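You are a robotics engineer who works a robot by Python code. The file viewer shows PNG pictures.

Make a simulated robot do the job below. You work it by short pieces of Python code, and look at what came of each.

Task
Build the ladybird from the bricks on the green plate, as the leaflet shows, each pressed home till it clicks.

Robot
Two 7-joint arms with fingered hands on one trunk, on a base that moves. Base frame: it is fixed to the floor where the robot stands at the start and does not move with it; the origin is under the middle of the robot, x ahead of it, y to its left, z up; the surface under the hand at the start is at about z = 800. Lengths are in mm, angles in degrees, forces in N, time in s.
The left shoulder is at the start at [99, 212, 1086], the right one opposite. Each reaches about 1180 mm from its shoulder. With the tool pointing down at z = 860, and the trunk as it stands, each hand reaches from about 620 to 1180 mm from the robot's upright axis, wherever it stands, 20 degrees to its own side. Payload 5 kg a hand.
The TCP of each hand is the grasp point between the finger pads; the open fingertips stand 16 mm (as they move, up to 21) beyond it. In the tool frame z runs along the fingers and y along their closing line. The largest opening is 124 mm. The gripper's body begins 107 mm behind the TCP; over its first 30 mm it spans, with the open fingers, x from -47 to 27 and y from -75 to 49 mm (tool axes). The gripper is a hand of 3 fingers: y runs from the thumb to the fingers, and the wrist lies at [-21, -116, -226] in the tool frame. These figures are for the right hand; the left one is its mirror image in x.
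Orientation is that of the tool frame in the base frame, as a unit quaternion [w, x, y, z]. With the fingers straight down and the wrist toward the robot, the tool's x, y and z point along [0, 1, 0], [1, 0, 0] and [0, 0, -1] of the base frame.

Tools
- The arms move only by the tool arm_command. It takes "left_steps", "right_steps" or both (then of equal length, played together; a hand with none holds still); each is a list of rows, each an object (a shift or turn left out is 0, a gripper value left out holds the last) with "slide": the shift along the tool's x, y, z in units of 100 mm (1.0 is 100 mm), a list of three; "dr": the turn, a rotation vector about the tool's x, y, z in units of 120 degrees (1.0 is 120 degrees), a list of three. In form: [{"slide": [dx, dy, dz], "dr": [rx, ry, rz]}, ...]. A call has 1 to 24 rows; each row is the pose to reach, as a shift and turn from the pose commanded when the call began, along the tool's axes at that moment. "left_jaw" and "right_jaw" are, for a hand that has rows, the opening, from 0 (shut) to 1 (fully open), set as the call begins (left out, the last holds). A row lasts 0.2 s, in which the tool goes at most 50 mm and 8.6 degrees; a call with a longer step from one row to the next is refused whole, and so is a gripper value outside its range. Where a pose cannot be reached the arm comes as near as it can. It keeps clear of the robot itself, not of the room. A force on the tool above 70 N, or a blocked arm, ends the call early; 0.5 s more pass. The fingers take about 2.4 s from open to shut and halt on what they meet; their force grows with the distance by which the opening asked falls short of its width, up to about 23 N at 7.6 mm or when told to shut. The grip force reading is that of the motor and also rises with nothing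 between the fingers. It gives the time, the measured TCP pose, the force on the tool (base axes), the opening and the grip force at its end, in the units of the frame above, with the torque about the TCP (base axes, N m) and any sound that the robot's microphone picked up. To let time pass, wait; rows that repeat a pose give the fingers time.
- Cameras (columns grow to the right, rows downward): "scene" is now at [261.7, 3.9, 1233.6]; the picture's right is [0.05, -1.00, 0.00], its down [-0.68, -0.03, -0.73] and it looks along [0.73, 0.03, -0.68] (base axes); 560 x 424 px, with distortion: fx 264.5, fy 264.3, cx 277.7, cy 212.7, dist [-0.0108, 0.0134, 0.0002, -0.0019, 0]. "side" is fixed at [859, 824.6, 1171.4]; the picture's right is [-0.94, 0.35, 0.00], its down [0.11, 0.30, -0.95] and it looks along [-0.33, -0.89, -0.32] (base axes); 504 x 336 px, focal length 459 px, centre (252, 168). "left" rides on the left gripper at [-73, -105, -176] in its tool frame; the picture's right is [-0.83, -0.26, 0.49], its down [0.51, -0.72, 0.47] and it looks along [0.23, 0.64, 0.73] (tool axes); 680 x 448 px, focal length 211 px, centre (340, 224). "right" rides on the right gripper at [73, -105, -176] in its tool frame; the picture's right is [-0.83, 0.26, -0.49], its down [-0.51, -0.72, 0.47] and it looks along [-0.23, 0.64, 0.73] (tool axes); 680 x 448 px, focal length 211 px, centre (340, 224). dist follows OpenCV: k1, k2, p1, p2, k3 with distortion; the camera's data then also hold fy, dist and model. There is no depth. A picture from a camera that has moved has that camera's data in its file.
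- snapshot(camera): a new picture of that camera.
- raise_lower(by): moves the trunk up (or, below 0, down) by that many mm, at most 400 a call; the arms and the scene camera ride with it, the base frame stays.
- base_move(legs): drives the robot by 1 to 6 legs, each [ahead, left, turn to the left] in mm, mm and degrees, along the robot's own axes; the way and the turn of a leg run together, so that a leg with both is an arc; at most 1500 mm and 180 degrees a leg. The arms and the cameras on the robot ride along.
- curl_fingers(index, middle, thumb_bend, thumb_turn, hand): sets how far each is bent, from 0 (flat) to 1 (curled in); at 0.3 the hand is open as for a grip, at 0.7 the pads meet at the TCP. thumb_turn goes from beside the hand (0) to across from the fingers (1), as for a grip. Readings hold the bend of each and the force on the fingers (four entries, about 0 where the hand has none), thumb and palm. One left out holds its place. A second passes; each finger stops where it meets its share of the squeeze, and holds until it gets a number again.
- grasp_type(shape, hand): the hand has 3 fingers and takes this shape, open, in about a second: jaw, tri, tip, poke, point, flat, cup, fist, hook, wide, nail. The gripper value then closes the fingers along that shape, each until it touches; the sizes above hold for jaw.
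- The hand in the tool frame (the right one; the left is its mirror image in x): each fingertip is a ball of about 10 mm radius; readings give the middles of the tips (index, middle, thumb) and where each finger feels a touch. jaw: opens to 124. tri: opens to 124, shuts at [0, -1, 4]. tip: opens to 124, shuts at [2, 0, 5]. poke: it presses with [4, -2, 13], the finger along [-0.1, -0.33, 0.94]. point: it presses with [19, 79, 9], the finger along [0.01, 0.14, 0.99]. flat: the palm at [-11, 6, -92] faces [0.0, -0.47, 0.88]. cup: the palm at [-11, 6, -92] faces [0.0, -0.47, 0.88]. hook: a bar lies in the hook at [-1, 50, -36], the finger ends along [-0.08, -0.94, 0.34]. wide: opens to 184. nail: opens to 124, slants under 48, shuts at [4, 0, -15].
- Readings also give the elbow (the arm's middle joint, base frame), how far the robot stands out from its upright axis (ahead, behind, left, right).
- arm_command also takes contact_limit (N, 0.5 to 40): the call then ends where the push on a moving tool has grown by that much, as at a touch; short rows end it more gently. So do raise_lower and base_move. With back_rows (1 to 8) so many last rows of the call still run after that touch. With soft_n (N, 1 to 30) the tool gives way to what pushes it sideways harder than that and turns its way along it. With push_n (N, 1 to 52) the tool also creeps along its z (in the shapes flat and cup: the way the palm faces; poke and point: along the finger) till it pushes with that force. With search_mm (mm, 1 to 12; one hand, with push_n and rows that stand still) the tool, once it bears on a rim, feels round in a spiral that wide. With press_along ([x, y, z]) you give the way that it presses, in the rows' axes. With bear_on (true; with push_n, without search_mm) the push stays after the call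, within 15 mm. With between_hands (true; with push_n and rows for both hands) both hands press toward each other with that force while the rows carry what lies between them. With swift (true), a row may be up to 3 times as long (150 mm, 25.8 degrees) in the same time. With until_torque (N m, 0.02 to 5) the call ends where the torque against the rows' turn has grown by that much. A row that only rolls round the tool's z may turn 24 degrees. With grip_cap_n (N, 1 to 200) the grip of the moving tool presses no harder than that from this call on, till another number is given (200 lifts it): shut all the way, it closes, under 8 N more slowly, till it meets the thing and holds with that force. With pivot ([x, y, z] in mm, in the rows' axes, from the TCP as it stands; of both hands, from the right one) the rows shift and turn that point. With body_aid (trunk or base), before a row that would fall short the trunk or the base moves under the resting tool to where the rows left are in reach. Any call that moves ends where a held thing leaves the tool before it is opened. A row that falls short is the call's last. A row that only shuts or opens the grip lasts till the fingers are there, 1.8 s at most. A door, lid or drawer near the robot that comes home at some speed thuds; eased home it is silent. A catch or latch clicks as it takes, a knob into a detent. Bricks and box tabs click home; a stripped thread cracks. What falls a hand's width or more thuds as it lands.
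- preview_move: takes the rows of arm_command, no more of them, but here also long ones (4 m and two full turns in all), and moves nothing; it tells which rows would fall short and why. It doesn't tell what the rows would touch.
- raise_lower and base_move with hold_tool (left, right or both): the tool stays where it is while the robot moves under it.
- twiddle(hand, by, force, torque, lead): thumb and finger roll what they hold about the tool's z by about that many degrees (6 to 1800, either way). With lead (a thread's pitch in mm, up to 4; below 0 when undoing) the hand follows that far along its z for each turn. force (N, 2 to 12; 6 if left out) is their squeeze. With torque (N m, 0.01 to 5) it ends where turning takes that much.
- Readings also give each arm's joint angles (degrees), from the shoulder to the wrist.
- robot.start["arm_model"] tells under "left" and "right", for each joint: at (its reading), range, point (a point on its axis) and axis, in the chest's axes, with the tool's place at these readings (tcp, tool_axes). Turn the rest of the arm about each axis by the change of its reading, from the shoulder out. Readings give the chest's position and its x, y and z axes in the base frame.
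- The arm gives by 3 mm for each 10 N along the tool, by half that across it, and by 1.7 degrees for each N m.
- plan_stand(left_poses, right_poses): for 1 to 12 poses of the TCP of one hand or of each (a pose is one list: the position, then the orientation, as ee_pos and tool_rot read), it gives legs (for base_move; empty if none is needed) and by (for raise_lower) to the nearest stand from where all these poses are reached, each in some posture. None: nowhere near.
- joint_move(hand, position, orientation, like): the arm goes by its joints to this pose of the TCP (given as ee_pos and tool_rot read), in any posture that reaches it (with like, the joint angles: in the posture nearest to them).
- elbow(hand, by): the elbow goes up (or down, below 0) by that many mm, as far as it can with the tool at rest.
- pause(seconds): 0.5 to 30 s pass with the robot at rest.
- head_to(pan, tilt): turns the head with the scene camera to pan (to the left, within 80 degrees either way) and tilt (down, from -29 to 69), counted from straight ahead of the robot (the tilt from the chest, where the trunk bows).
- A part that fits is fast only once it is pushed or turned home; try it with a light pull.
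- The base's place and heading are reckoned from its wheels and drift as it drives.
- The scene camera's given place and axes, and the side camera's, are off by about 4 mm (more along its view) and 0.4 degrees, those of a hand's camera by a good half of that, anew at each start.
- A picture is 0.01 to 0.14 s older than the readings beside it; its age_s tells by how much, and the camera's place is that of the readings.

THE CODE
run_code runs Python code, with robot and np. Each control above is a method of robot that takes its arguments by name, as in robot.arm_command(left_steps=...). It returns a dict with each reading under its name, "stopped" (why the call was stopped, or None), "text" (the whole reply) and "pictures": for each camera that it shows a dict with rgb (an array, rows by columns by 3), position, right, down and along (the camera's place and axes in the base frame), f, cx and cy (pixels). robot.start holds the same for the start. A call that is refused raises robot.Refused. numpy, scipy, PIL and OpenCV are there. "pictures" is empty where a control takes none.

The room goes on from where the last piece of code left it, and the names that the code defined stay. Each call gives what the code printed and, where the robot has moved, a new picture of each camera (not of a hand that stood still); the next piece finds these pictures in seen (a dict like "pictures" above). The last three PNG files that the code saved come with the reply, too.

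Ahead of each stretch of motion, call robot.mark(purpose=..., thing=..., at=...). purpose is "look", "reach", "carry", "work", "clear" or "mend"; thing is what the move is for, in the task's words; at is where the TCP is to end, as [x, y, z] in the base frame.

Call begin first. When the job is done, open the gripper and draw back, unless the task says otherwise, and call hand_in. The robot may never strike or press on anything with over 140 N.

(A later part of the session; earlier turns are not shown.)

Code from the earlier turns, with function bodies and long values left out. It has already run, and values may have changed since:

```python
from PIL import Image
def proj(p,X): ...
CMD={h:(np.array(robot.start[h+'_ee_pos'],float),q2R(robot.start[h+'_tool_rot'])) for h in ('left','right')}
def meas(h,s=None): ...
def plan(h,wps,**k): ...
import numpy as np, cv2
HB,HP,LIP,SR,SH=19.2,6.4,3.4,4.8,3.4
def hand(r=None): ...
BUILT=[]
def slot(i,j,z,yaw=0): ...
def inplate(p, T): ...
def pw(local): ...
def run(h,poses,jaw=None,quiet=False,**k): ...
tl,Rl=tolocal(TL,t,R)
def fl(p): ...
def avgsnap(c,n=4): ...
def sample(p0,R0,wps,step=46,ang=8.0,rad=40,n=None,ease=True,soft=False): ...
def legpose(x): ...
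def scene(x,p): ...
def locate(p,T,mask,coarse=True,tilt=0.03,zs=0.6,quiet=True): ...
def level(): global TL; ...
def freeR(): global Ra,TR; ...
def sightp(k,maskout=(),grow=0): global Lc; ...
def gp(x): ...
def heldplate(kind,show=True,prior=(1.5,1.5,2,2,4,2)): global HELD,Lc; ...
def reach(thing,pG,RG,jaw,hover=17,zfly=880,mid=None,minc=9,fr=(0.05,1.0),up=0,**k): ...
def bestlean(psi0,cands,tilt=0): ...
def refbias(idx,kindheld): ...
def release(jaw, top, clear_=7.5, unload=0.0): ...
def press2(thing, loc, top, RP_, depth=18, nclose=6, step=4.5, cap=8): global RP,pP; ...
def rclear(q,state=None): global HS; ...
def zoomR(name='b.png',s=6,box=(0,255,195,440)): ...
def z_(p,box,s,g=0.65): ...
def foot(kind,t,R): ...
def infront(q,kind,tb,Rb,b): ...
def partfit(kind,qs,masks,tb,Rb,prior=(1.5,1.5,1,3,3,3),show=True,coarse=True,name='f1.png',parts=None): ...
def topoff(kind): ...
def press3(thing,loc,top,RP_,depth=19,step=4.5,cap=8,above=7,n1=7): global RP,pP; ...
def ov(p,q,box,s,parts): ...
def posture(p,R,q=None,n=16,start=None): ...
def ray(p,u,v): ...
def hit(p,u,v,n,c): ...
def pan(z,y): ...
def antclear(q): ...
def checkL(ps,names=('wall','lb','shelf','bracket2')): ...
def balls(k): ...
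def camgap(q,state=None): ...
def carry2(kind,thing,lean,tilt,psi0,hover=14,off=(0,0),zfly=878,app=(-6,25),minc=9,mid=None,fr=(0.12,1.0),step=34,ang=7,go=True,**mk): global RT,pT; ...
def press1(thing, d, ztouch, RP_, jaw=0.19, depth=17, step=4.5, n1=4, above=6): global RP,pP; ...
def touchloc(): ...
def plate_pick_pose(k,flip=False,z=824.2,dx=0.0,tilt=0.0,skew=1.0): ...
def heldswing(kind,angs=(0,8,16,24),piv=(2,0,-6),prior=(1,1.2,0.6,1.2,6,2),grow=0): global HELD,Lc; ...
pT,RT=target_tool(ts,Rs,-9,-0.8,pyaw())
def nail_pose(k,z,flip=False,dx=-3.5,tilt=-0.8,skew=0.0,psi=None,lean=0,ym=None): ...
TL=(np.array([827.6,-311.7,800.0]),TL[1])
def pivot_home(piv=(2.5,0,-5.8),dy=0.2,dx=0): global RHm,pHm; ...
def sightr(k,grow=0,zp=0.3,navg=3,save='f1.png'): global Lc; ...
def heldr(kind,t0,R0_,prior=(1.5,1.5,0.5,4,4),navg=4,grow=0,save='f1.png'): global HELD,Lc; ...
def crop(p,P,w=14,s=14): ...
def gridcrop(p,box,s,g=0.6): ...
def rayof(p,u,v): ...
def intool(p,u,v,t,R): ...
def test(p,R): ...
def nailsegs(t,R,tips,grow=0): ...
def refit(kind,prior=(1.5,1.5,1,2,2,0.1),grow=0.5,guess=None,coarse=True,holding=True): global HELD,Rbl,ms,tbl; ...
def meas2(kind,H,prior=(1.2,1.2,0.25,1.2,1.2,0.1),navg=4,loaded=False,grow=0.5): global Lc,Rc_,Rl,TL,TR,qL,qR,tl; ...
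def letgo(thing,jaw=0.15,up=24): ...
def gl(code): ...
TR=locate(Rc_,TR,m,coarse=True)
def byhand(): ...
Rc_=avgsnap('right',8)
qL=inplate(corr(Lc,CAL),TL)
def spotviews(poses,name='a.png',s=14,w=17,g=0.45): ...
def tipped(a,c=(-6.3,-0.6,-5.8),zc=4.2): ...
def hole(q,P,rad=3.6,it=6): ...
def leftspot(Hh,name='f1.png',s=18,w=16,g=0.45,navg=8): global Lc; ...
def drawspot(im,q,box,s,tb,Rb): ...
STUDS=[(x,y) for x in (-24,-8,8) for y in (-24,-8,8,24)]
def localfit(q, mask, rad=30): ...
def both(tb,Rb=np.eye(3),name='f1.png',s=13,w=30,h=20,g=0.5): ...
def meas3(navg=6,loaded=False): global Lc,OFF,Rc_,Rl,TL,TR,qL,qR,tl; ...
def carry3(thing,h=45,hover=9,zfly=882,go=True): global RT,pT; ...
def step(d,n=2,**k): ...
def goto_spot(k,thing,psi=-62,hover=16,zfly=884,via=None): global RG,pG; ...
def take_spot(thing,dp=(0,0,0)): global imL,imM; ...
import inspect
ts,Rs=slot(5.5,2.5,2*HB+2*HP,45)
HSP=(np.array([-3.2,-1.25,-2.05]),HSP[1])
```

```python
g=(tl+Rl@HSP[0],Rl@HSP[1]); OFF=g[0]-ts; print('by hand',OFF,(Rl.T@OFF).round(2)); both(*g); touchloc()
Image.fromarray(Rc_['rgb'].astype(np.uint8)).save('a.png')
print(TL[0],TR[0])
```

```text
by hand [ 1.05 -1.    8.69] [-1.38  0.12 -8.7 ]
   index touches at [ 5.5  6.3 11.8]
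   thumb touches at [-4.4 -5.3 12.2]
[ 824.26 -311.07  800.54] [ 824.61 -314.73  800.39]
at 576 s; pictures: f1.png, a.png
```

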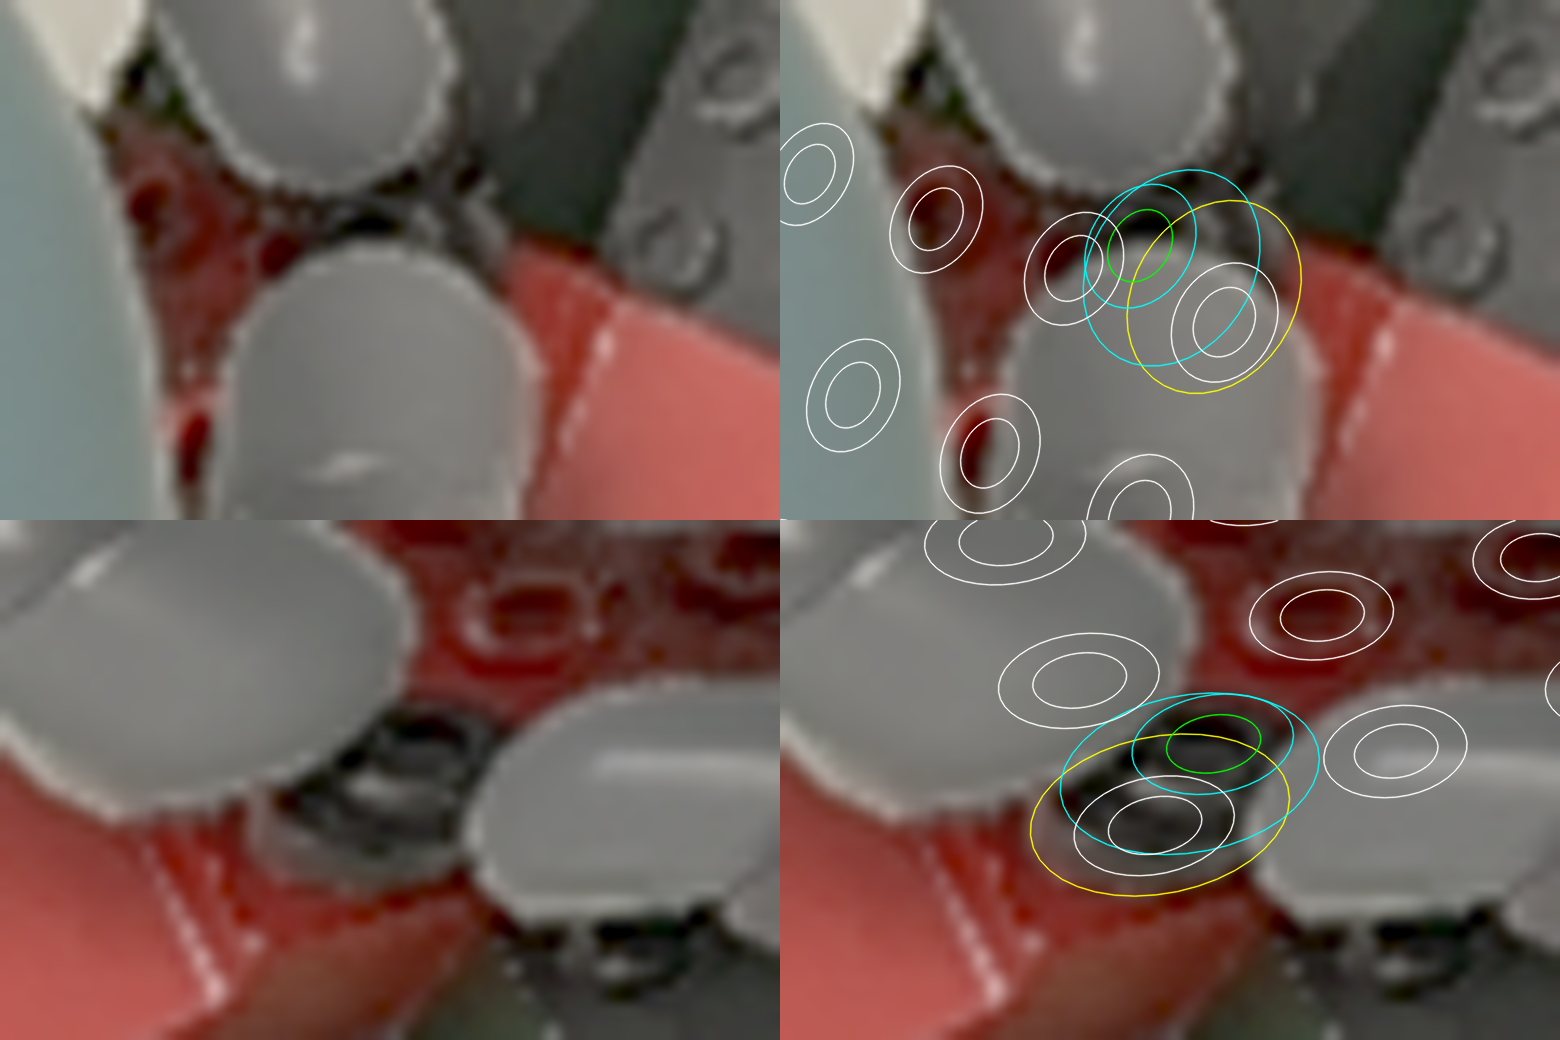

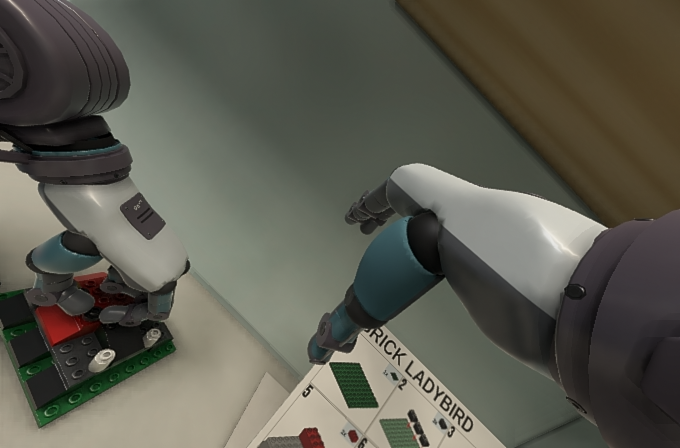

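```python
_localfit=localfit
def localfit(q,mask,rad=30):
    try: return _localfit(q,mask,rad)
    except Exception as e: return (np.array([np.nan,np.nan]),None,0)
r=step([-1.1,1.15,-2.7],3)
```

```text
t 577.2 left p [ 801.9 -312.8  861.1] err [-1.06 -1.19 -0.94] rot err [ 0.26 -0.2  -0.17] F [-0.4, 0.5, 0.2] M [-0.01, -0.01, -0.03] w 7.5 g 3.0 
   q [128.8, 18.8, -94.6, 78.5, 94.0, -49.2, -1.5] elb [509.0, 163.6, 1110.6] stopped None ["left joints allow a turn about the tool's z of: [90.0, -180.0]"]
  tips [-6.3, 13.2, -14.9] [-2.7, -16.4, -16.3] touch [[-2.0, 7.0, -5.6], None, [-2.2, -9.3, -6.3]] ff [2.9, 0.0, 0.1, 0.0, 3.2, 0.0] meanF None
   plate [ 824.31 -312.13  798.98] yaw -105.89 tilt [0.15 0.18] rms 5.8
   right: plate slid [ 0.19 -0.07 -0.01] rms 5.8
by hand [ 0.2  -0.24  6.93] tcp [-1.17  2.94  4.93] | local shift L [nan nan] R [nan nan] | in tool axes [-0.24  0.05 -6.94]
   index touches at [ 5.2  6.4 10.6]
   thumb touches at [-6.2 -5.3 11.1]
at 577 s; pictures: scene, side, f1.png
```

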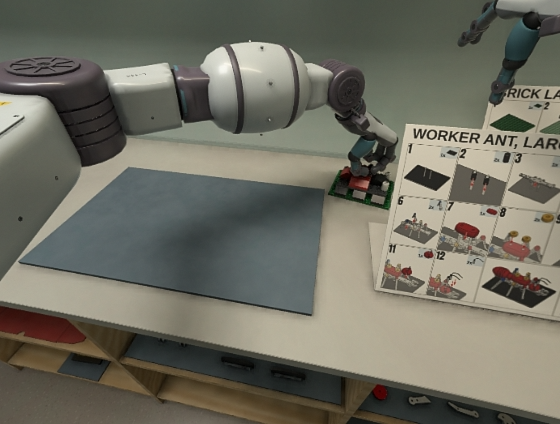

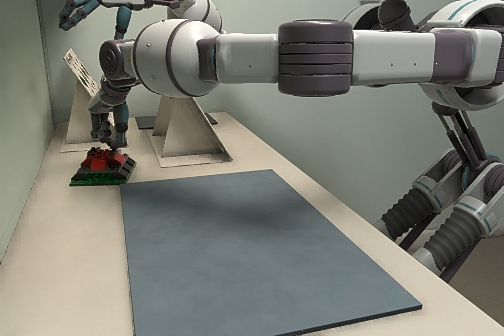

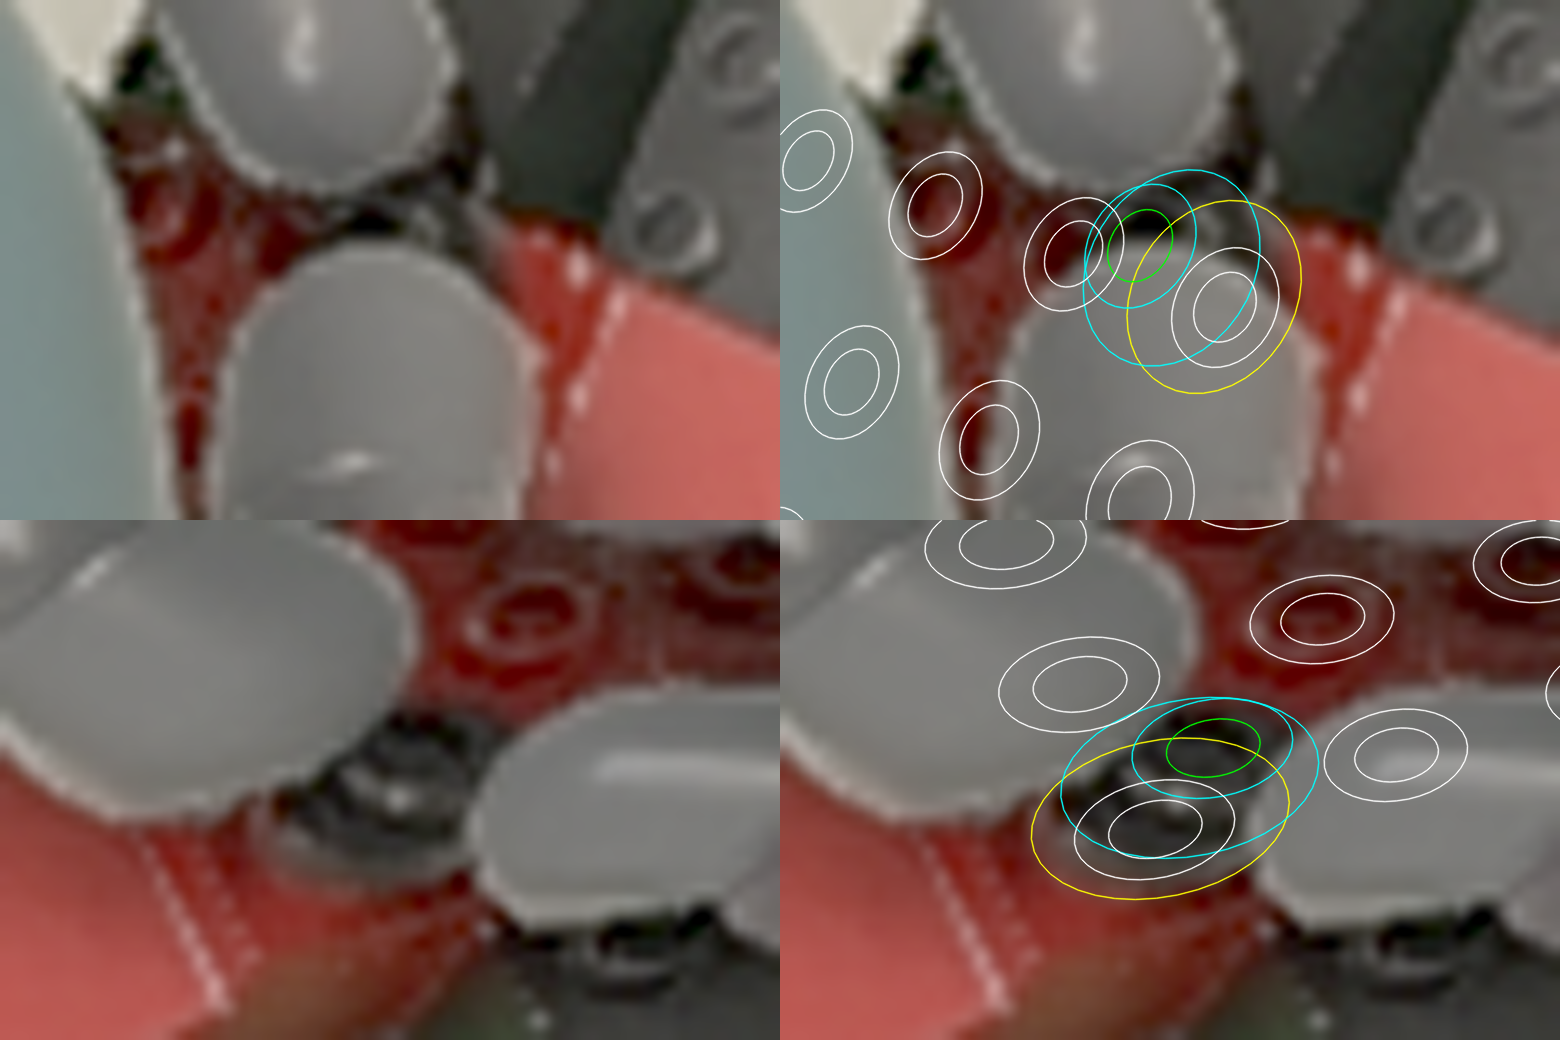

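```python
r=step([-0.15,0.35,-3.2],3)
```

```text
t 578.1 left p [ 802.9 -313.   860.3] err [-0.44 -1.44  1.46] rot err [ 0.26 -0.2  -0.06] F [0.6, -0.4, 2.5] M [-0.01, 0.0, 0.02] w 7.3 g 3.3 
   q [128.5, 18.8, -94.6, 78.4, 93.8, -49.1, -1.6] elb [507.9, 163.3, 1104.5] stopped None ["left joints allow a turn about the tool's z of: [90.0, -170.0]"]
  tips [-5.8, 14.3, -14.7] [-2.7, -16.4, -16.3] touch [[-2.8, 7.0, -6.6], None, [-3.3, -9.6, -6.1]] ff [3.9, 0.0, 0.1, 0.0, 3.2, 0.0] meanF None
   plate [ 825.27 -312.02  799.98] yaw -105.57 tilt [0.15 0.19] rms 5.6
   right: plate slid [0.39 1.21 0.18] rms 5.8
by hand [-0.05 -0.57  4.09] tcp [-1.41  2.61  2.08] | local shift L [nan nan] R [nan nan] | in tool axes [-0.34 -0.39 -4.1 ]
   index touches at [5.5 5.5 8.7]
   thumb touches at [-5.9 -6.6  8.1]
at 578 s; pictures: scene, side, f1.png
```

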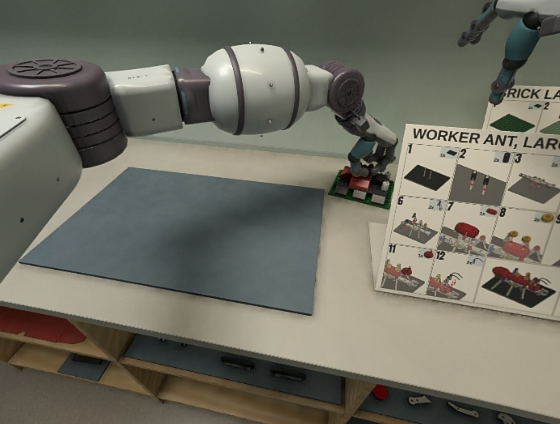

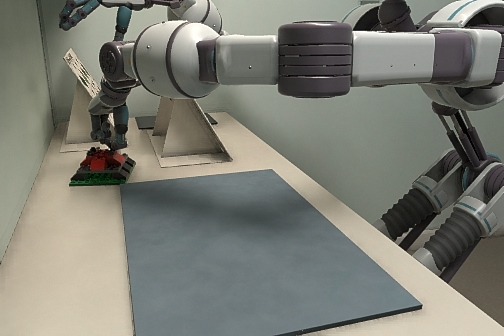

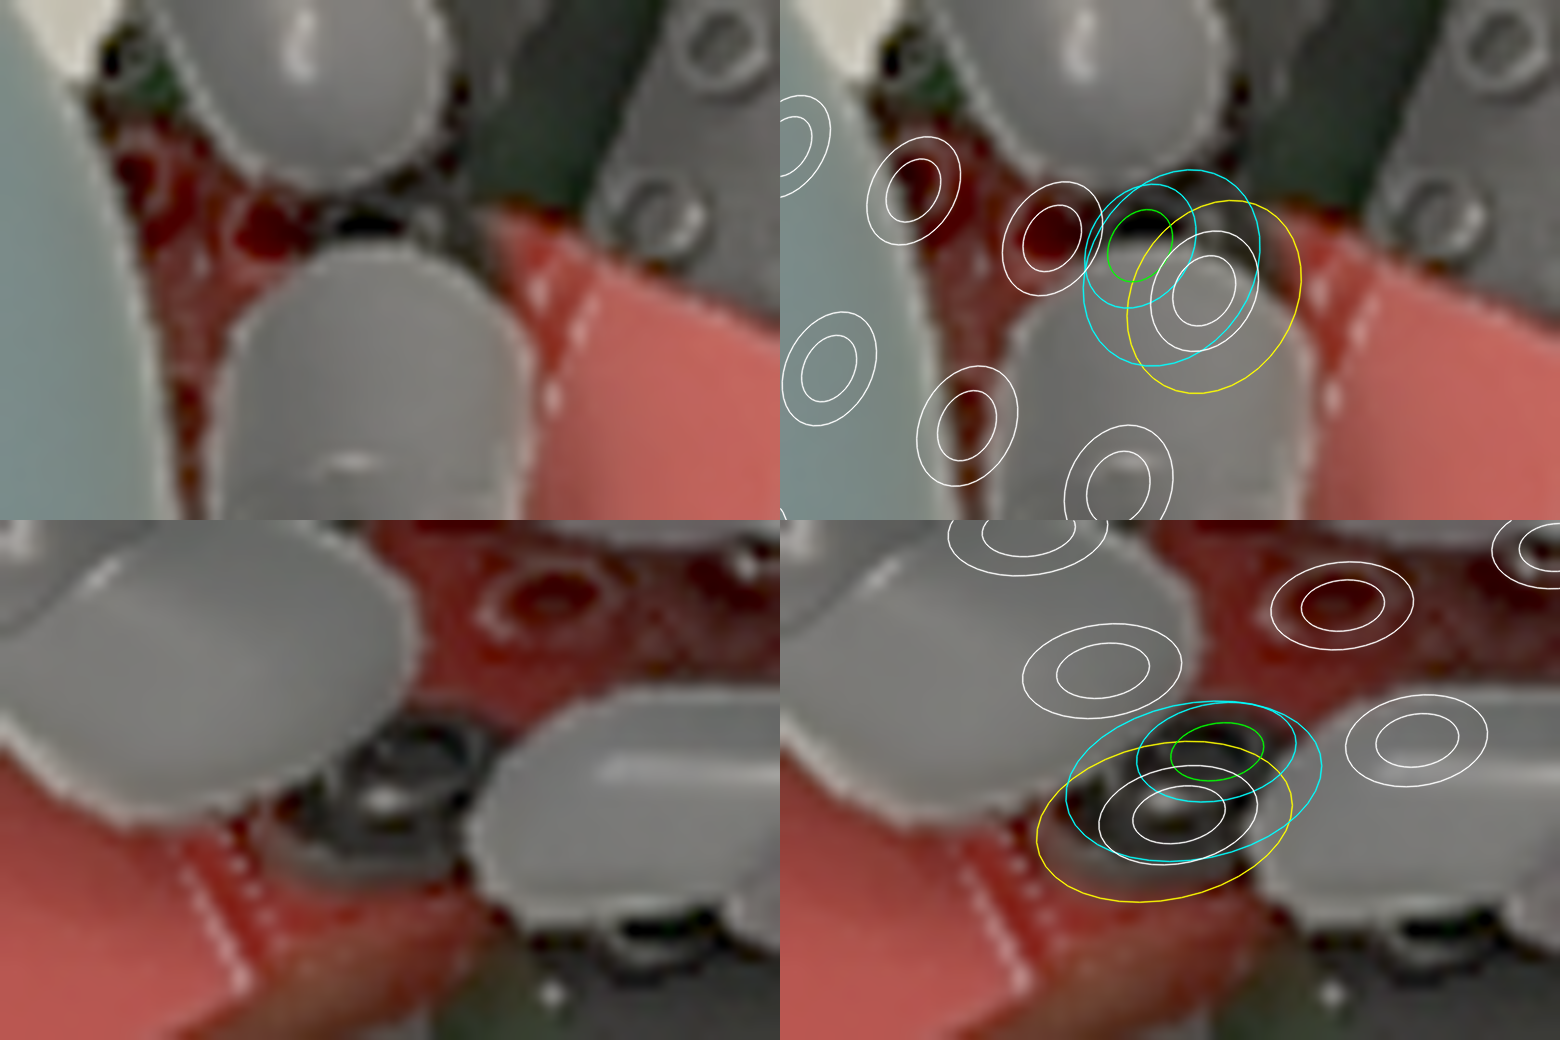

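```python
robot.mark(purpose='work',thing='black round spot (fourth)',at=fl(pT))
r=step([0.35,0.9,0.0],3,grip_cap_n=11)
```

```text
t 578.9 left p [ 804.9 -312.3  857.9] err [ 0.79 -0.16 -0.94] rot err [ 0.26 -0.2  -0.06] F [-1.2, -0.1, 2.5] M [-0.02, 0.03, -0.04] w 7.9 g 11.0 
   q [128.4, 18.7, -94.6, 78.2, 93.8, -49.1, -1.8] elb [507.9, 163.3, 1104.5] stopped None ["left joints allow a turn about the tool's z of: [80.0, -170.0]"]
  tips [-5.7, 12.2, -13.5] [-2.7, -16.4, -16.3] touch [[-2.5, 7.2, -6.3], None, [-3.1, -9.1, -5.5]] ff [10.4, 0.0, 0.0, 0.0, 10.7, 0.0] meanF None
   plate [ 826.43 -312.23  799.07] yaw -105.62 tilt [0.11 0.14] rms 5.7
   right: plate slid [-0.02  0.13  0.03] rms 5.8
by hand [-0.38 -0.01  3.44] tcp [-1.74  3.17  1.43] | local shift L [nan nan] R [nan nan] | in tool axes [ 0.29 -0.25 -3.44]
   index touches at [5.1 6.4 7.8]
   thumb touches at [-6.  -5.5  6.8]
at 579 s; pictures: scene, side, f1.png
```

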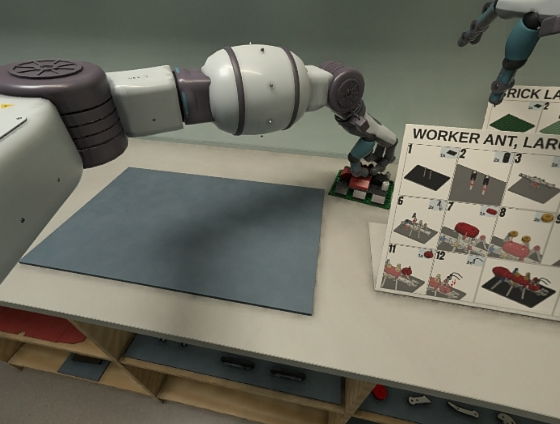

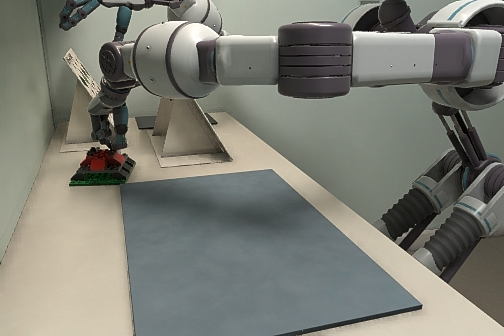

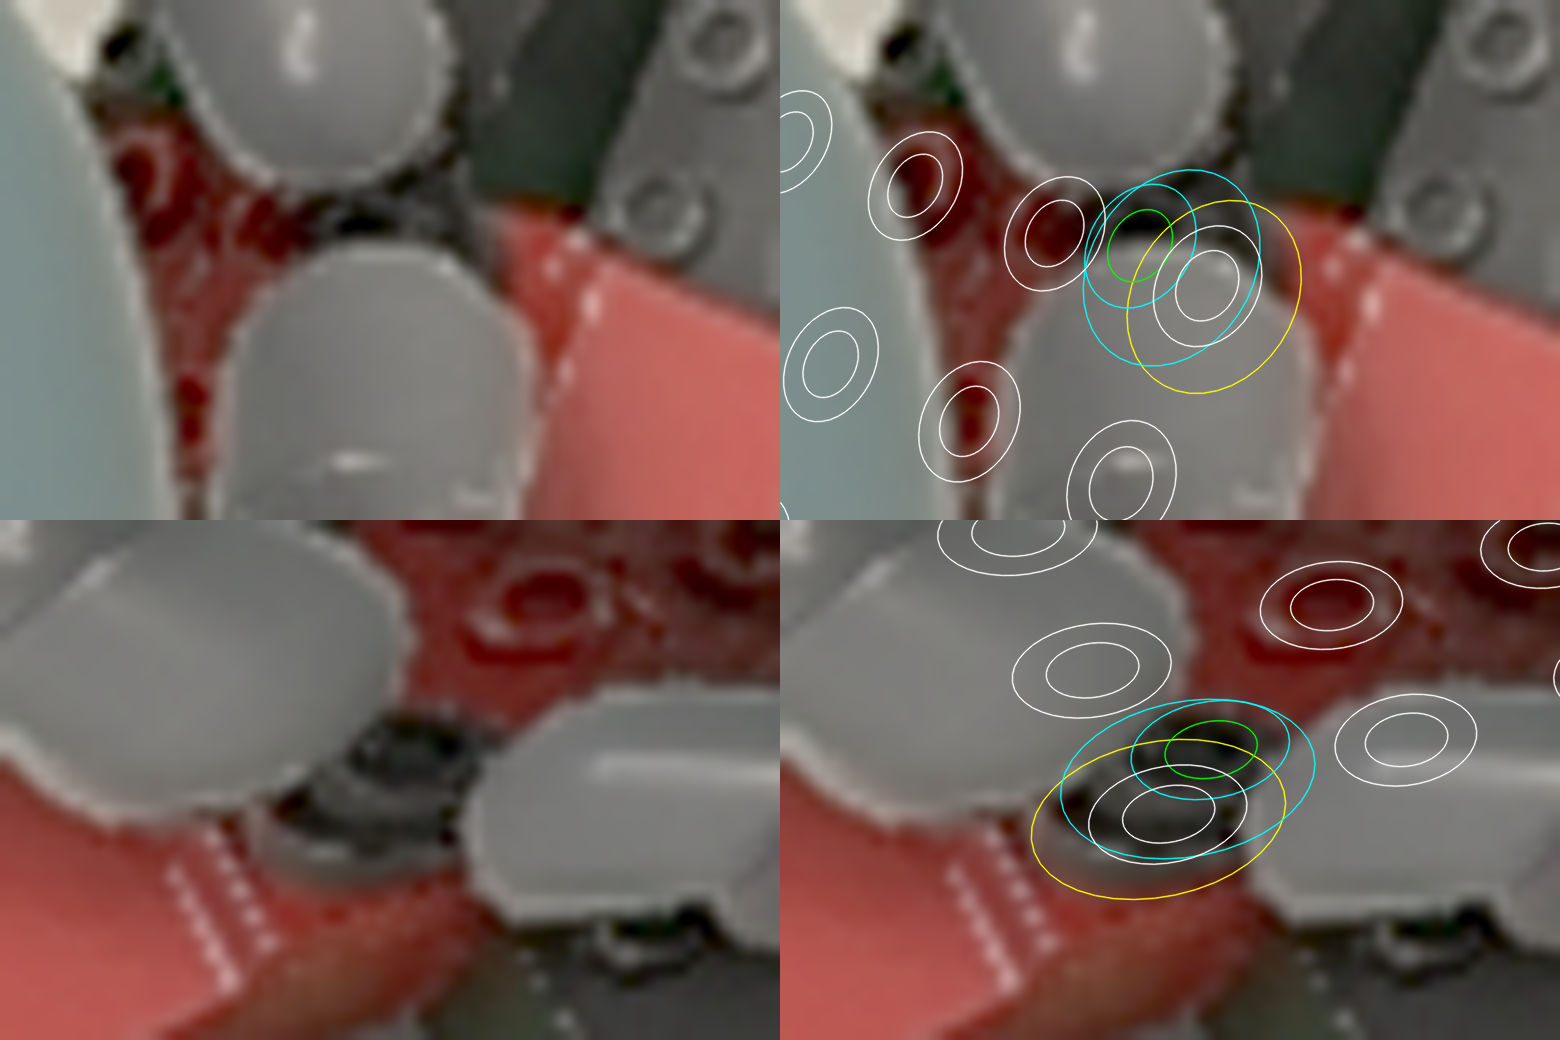

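```python
import types
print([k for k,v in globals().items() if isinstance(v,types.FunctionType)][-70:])
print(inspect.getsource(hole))
Rc_=avgsnap('right',16); qR=inplate(Rc_,TR)
g=(tl+Rl@HSP[0],Rl@HSP[1])
for nm,P in [('spot',g[0]+[0,0,10.8])]+[(str((x,y)),np.array([x,y,62.2])) for x,y in STUDS if np.hypot(x-8,y+24)<40]:
    try:
        uv=hole(qR,P); print(nm,'pred',proj(qR,P[None])[0].round(2),'seen',uv.round(2),'d',(uv-proj(qR,P[None])[0]).round(2))
    except Exception as e: print(nm,e)
P=g[0]+[0,0,10.8]
for d in np.eye(3): print(d,(proj(qR,(P+d)[None])-proj(qR,P[None]))[0].round(2),(proj(qL,(P+d)[None])-proj(qL,P[None]))[0].round(2))
u,v=proj(qR,np.array([g[0]+[0,0,4]]))[0]; box=(int(u-22),int(v-18),int(u+22),int(v+14)); s=20
im=z_(qR,box,s,0.45); im2=im.copy(); drawspot(im2,qR,box,s,ts+[0,0,3.5],np.eye(3))
Image.fromarray(np.hstack([im,im2])).save('f1.png')
```

```text
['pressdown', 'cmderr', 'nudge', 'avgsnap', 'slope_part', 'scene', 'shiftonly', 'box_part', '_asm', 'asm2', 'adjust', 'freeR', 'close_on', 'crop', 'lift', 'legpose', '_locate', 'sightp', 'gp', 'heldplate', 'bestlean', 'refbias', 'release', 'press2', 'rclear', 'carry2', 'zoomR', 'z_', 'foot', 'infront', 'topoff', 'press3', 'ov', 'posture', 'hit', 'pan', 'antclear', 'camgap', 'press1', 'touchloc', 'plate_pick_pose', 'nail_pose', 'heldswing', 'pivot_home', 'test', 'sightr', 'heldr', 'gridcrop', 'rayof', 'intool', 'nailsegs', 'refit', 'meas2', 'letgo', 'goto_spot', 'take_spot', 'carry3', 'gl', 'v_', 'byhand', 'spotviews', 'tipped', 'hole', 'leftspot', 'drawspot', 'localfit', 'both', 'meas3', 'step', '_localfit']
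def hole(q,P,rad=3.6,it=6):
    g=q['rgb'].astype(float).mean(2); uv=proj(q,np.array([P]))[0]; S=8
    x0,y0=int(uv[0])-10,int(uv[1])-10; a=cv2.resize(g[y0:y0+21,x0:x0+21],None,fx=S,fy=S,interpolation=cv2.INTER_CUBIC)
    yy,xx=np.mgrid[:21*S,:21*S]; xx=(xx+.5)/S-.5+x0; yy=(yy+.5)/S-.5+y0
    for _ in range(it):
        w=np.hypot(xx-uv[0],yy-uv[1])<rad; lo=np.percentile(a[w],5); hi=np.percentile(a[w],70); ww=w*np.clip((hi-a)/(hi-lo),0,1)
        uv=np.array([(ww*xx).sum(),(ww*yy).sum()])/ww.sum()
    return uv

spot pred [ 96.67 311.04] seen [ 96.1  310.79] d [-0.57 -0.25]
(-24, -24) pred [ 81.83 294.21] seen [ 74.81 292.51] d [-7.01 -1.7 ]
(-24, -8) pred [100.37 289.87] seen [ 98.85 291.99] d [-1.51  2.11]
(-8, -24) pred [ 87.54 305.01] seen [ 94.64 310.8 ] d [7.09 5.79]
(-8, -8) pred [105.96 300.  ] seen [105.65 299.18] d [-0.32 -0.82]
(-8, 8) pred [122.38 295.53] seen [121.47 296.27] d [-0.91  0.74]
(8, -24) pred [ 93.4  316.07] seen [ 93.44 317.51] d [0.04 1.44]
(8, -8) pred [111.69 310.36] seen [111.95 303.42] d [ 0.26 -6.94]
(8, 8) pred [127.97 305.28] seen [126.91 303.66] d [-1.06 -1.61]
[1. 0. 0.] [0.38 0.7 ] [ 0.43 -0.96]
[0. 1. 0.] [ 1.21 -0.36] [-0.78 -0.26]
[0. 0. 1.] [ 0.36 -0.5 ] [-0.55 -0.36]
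at 579 s; pictures: f1.png
```

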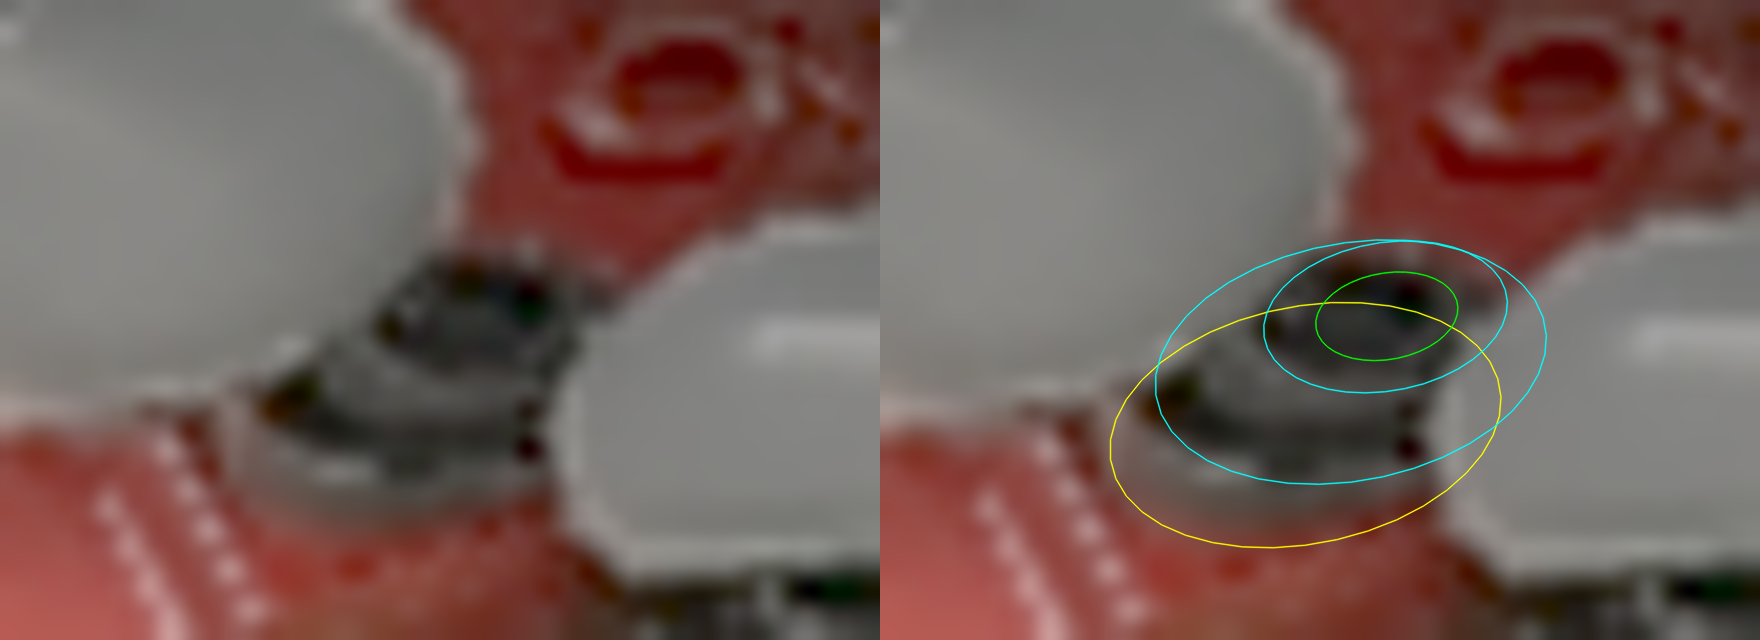

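```python
p0,R0=CMD['left']
r=run('left',[(p0-[0,0,z],R0) for z in (0.7,1.5,2.5,3.7,5,6.4,7.8)],grip_cap_n=12); hand(r); print(r['text'][-500:]); meas3(loaded=True)
```

```text
t 580.6 left p [ 805.1 -311.9  854.5] err [0.99 0.24 3.46] rot err [ 0.23 -0.09 -0.06] F [-2.2, 1.6, 10.2] M [0.01, 0.04, 0.0] w 8.7 g 12.6 
   q [128.0, 18.5, -94.5, 77.9, 93.6, -49.0, -1.9] elb [510.3, 161.2, 1104.0] stopped None ["left joints allow a turn about the tool's z of: [80.0, -170.0]", 'heard: click']
  tips [-5.8, 14.3, -14.0] [-2.7, -16.4, -16.3] touch [[-3.4, 7.1, -7.7], None, [-3.0, -8.7, -7.0]] ff [12.1, 0.0, 0.0, 0.0, 15.7, 0.0] meanF None
2.5, 4.7], [0.4, -72.5, 2.0]]
right_joint angles: [107.6, 56.9, -45.1, 107.9, -131.5, 63.9, -154.5]
right_elbow: [318.6, -764.9, 1023.0]
left joints allow a turn about the tool's z of: [80.0, -170.0]
trunk travel left (down, up): [-277.0, 286.0]
robot x, y, heading: [-55.0, -165.1, -0.4]
stands out: [950.0, 298.0, 413.0, 694.0]
chest position: [26.3, -165.8, 1100.1]
chest axes: [[0.8096, -0.0043, -0.5869], [0.005, 1.0, -0.0004], [0.5869, -0.0027, 0.8096]]
head pan, tilt: [8.0, 41.9]
heard: click
   plate [ 826.43 -311.9   798.42] yaw -105.66 tilt [0.15 0.18] rms 5.7
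   right: plate slid [-0.18  1.47 -0.07] rms 5.9
by hand [-0.2   0.13  0.22] tcp [-1.56  3.32 -1.79] | local shift L [nan nan] R [nan nan] | in tool axes [ 0.24 -0.04 -0.22]
   index touches at [5.9 5.8 6. ]
   thumb touches at [-5.6 -5.   5.1]
at 581 s; pictures: scene, left, side, f1.png
```

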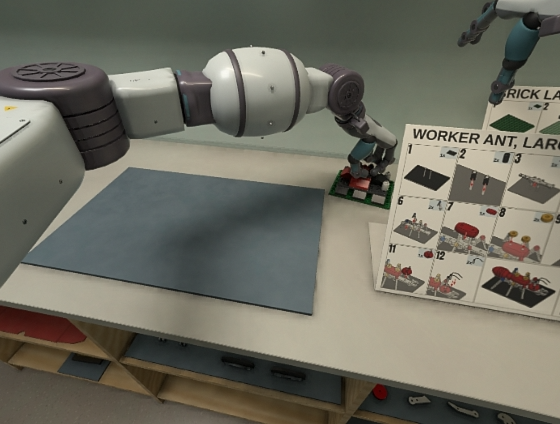

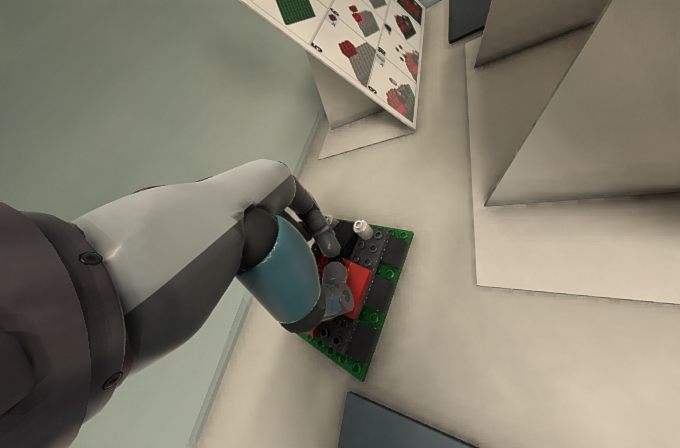

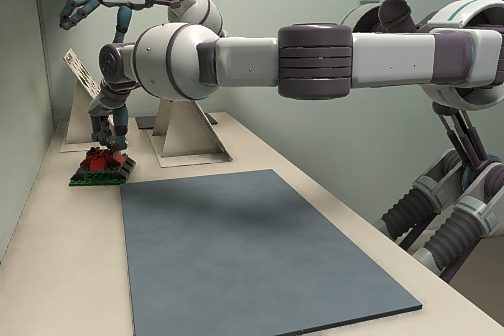

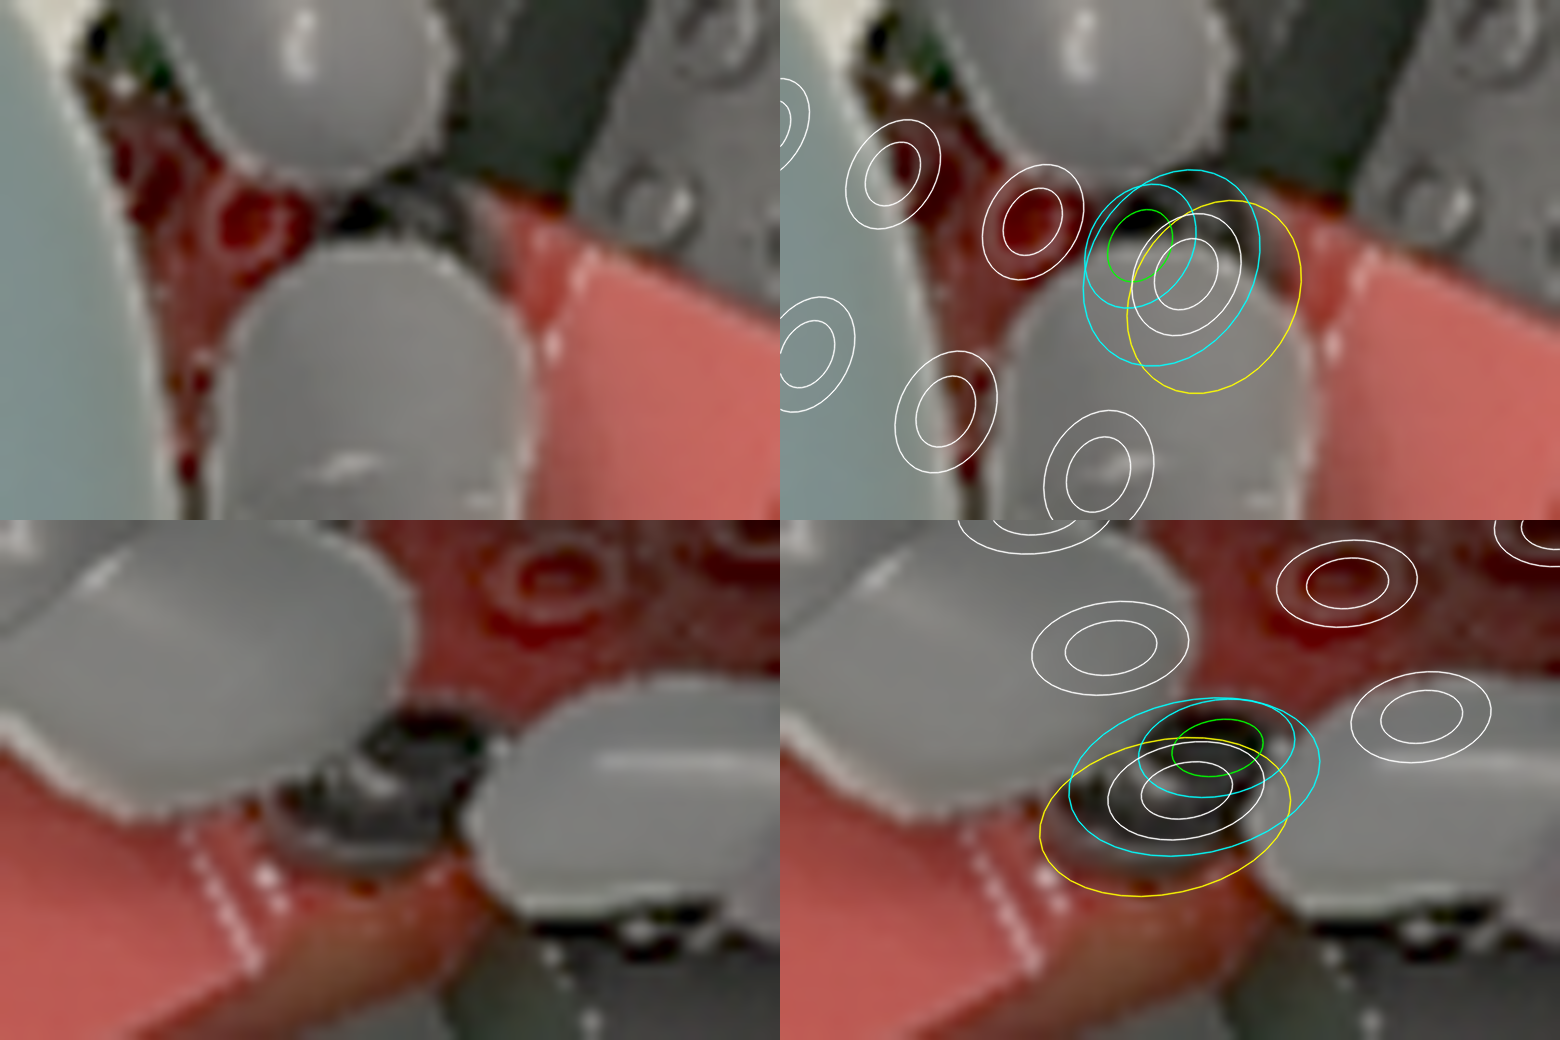

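```python
BUILT.append(('spot',ts.copy(),Rs.copy()))
r=letgo('black round spot (fourth)',jaw=0.12,up=24)
p0,R0=CMD['left']
pE=np.array([735,-120,965.])
ps=plan('left',[(p0+[-4,18,26],R0,15),(np.array([780,-215,935.]),R0,30),(pE,R0)],soft=True,step=34,ang=7)
print([p.round(0) for p,_ in ps]); checkL(ps)
```

```text
t 581.2 left p [ 805.  -311.9  854.8] err [ 0.89  0.24 -0.7 ] rot err [ 0.23 -0.09 -0.06] F [-0.6, -0.3, 2.1] M [-0.04, 0.03, -0.01] w 7.8 g 11.4 
   q [128.1, 18.6, -94.4, 78.1, 93.5, -49.1, -1.8] elb [510.3, 161.2, 1104.0] stopped None ["left joints allow a turn about the tool's z of: [80.0, -170.0]"]
t 583.1 left p [ 804.2 -312.9  878.7] err [ 0.09 -0.76 -0.8 ] rot err [ 0.23 -0.09 -0.06] F [-0.6, -0.4, -0.8] M [0.04, 0.02, 0.0] w 15.3 g 0.0 
   q [130.0, 18.7, -94.2, 78.1, 95.1, -50.3, -1.9] elb [508.0, 164.2, 1115.0] stopped None ["left joints allow a turn about the tool's z of: [80.0, -170.0]"]
  tips [-6.3, 16.9, -14.0] [-2.7, -18.7, -16.3] touch None ff [0.0, 0.1, 0.0, 0.0, 0.0, 0.1] meanF None
[array([ 803., -308.,  886.]), array([ 801., -298.,  899.]), array([ 796., -278.,  912.]), array([ 788., -248.,  923.]), array([ 780., -219.,  933.]), array([ 768., -191.,  943.]), array([ 755., -163.,  952.]), array([ 745., -141.,  958.]), array([ 738., -127.,  963.]), array([ 735., -120.,  965.])]
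10 rows {'lb': (179, 5), 'wall': (134, 2), 'shelf': (121, 14), 'bracket2': (180, 10), 'ant': (30, 9)} right arm 159 elbow z 1119 q [135.  42. -91.  98. 101. -57.  -6.] q6max 57 ikerr 0.2
at 583 s; pictures: scene, left, side
```

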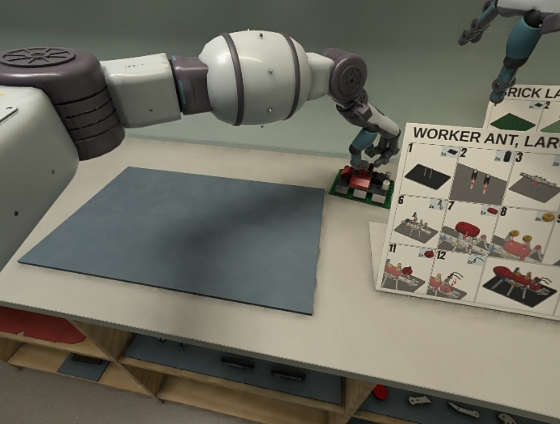

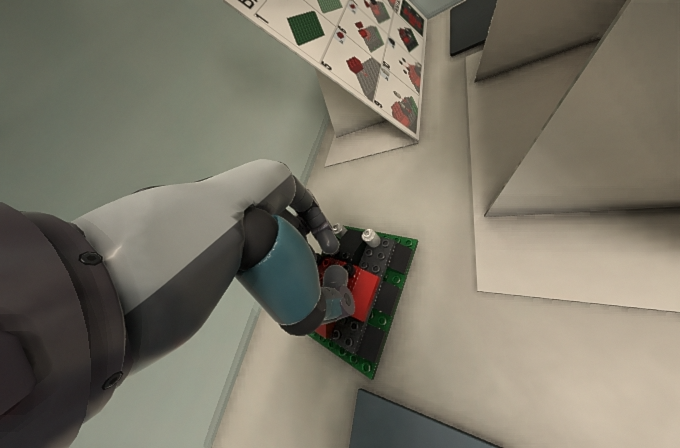

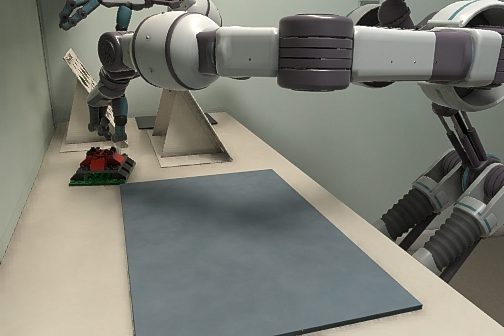

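```python
robot.mark(purpose='clear',thing='ladybird',at=fl(pE))
r=run('left',ps,jaw=1.0); hand(r)
freeR(); zoomR()
```

```text
t 585.6 left p [ 733.3 -120.7  965.7] err [-1.7 -0.7  0.7] rot err [ 0.01 -0.15 -0.06] F [0.3, 1.3, -0.3] M [0.04, 0.01, 0.0] w 111.6 g 0.0 
   q [135.2, 42.2, -90.4, 98.0, 100.7, -57.1, -5.4] elb [418.5, 338.1, 1146.7] stopped None ["left joints allow a turn about the tool's z of: [160.0, -190.0]"]
  tips [0.1, 70.9, 2.9] [-0.2, -73.2, 1.7] touch None ff [0.0, 0.0, 0.0, 0.0, 0.0, 0.0] meanF None
   plate [ 826.24 -316.36  802.5 ] yaw -106.11 tilt [0.34 0.13] rms 6.2
at 586 s; pictures: scene, left, side, b.png
```

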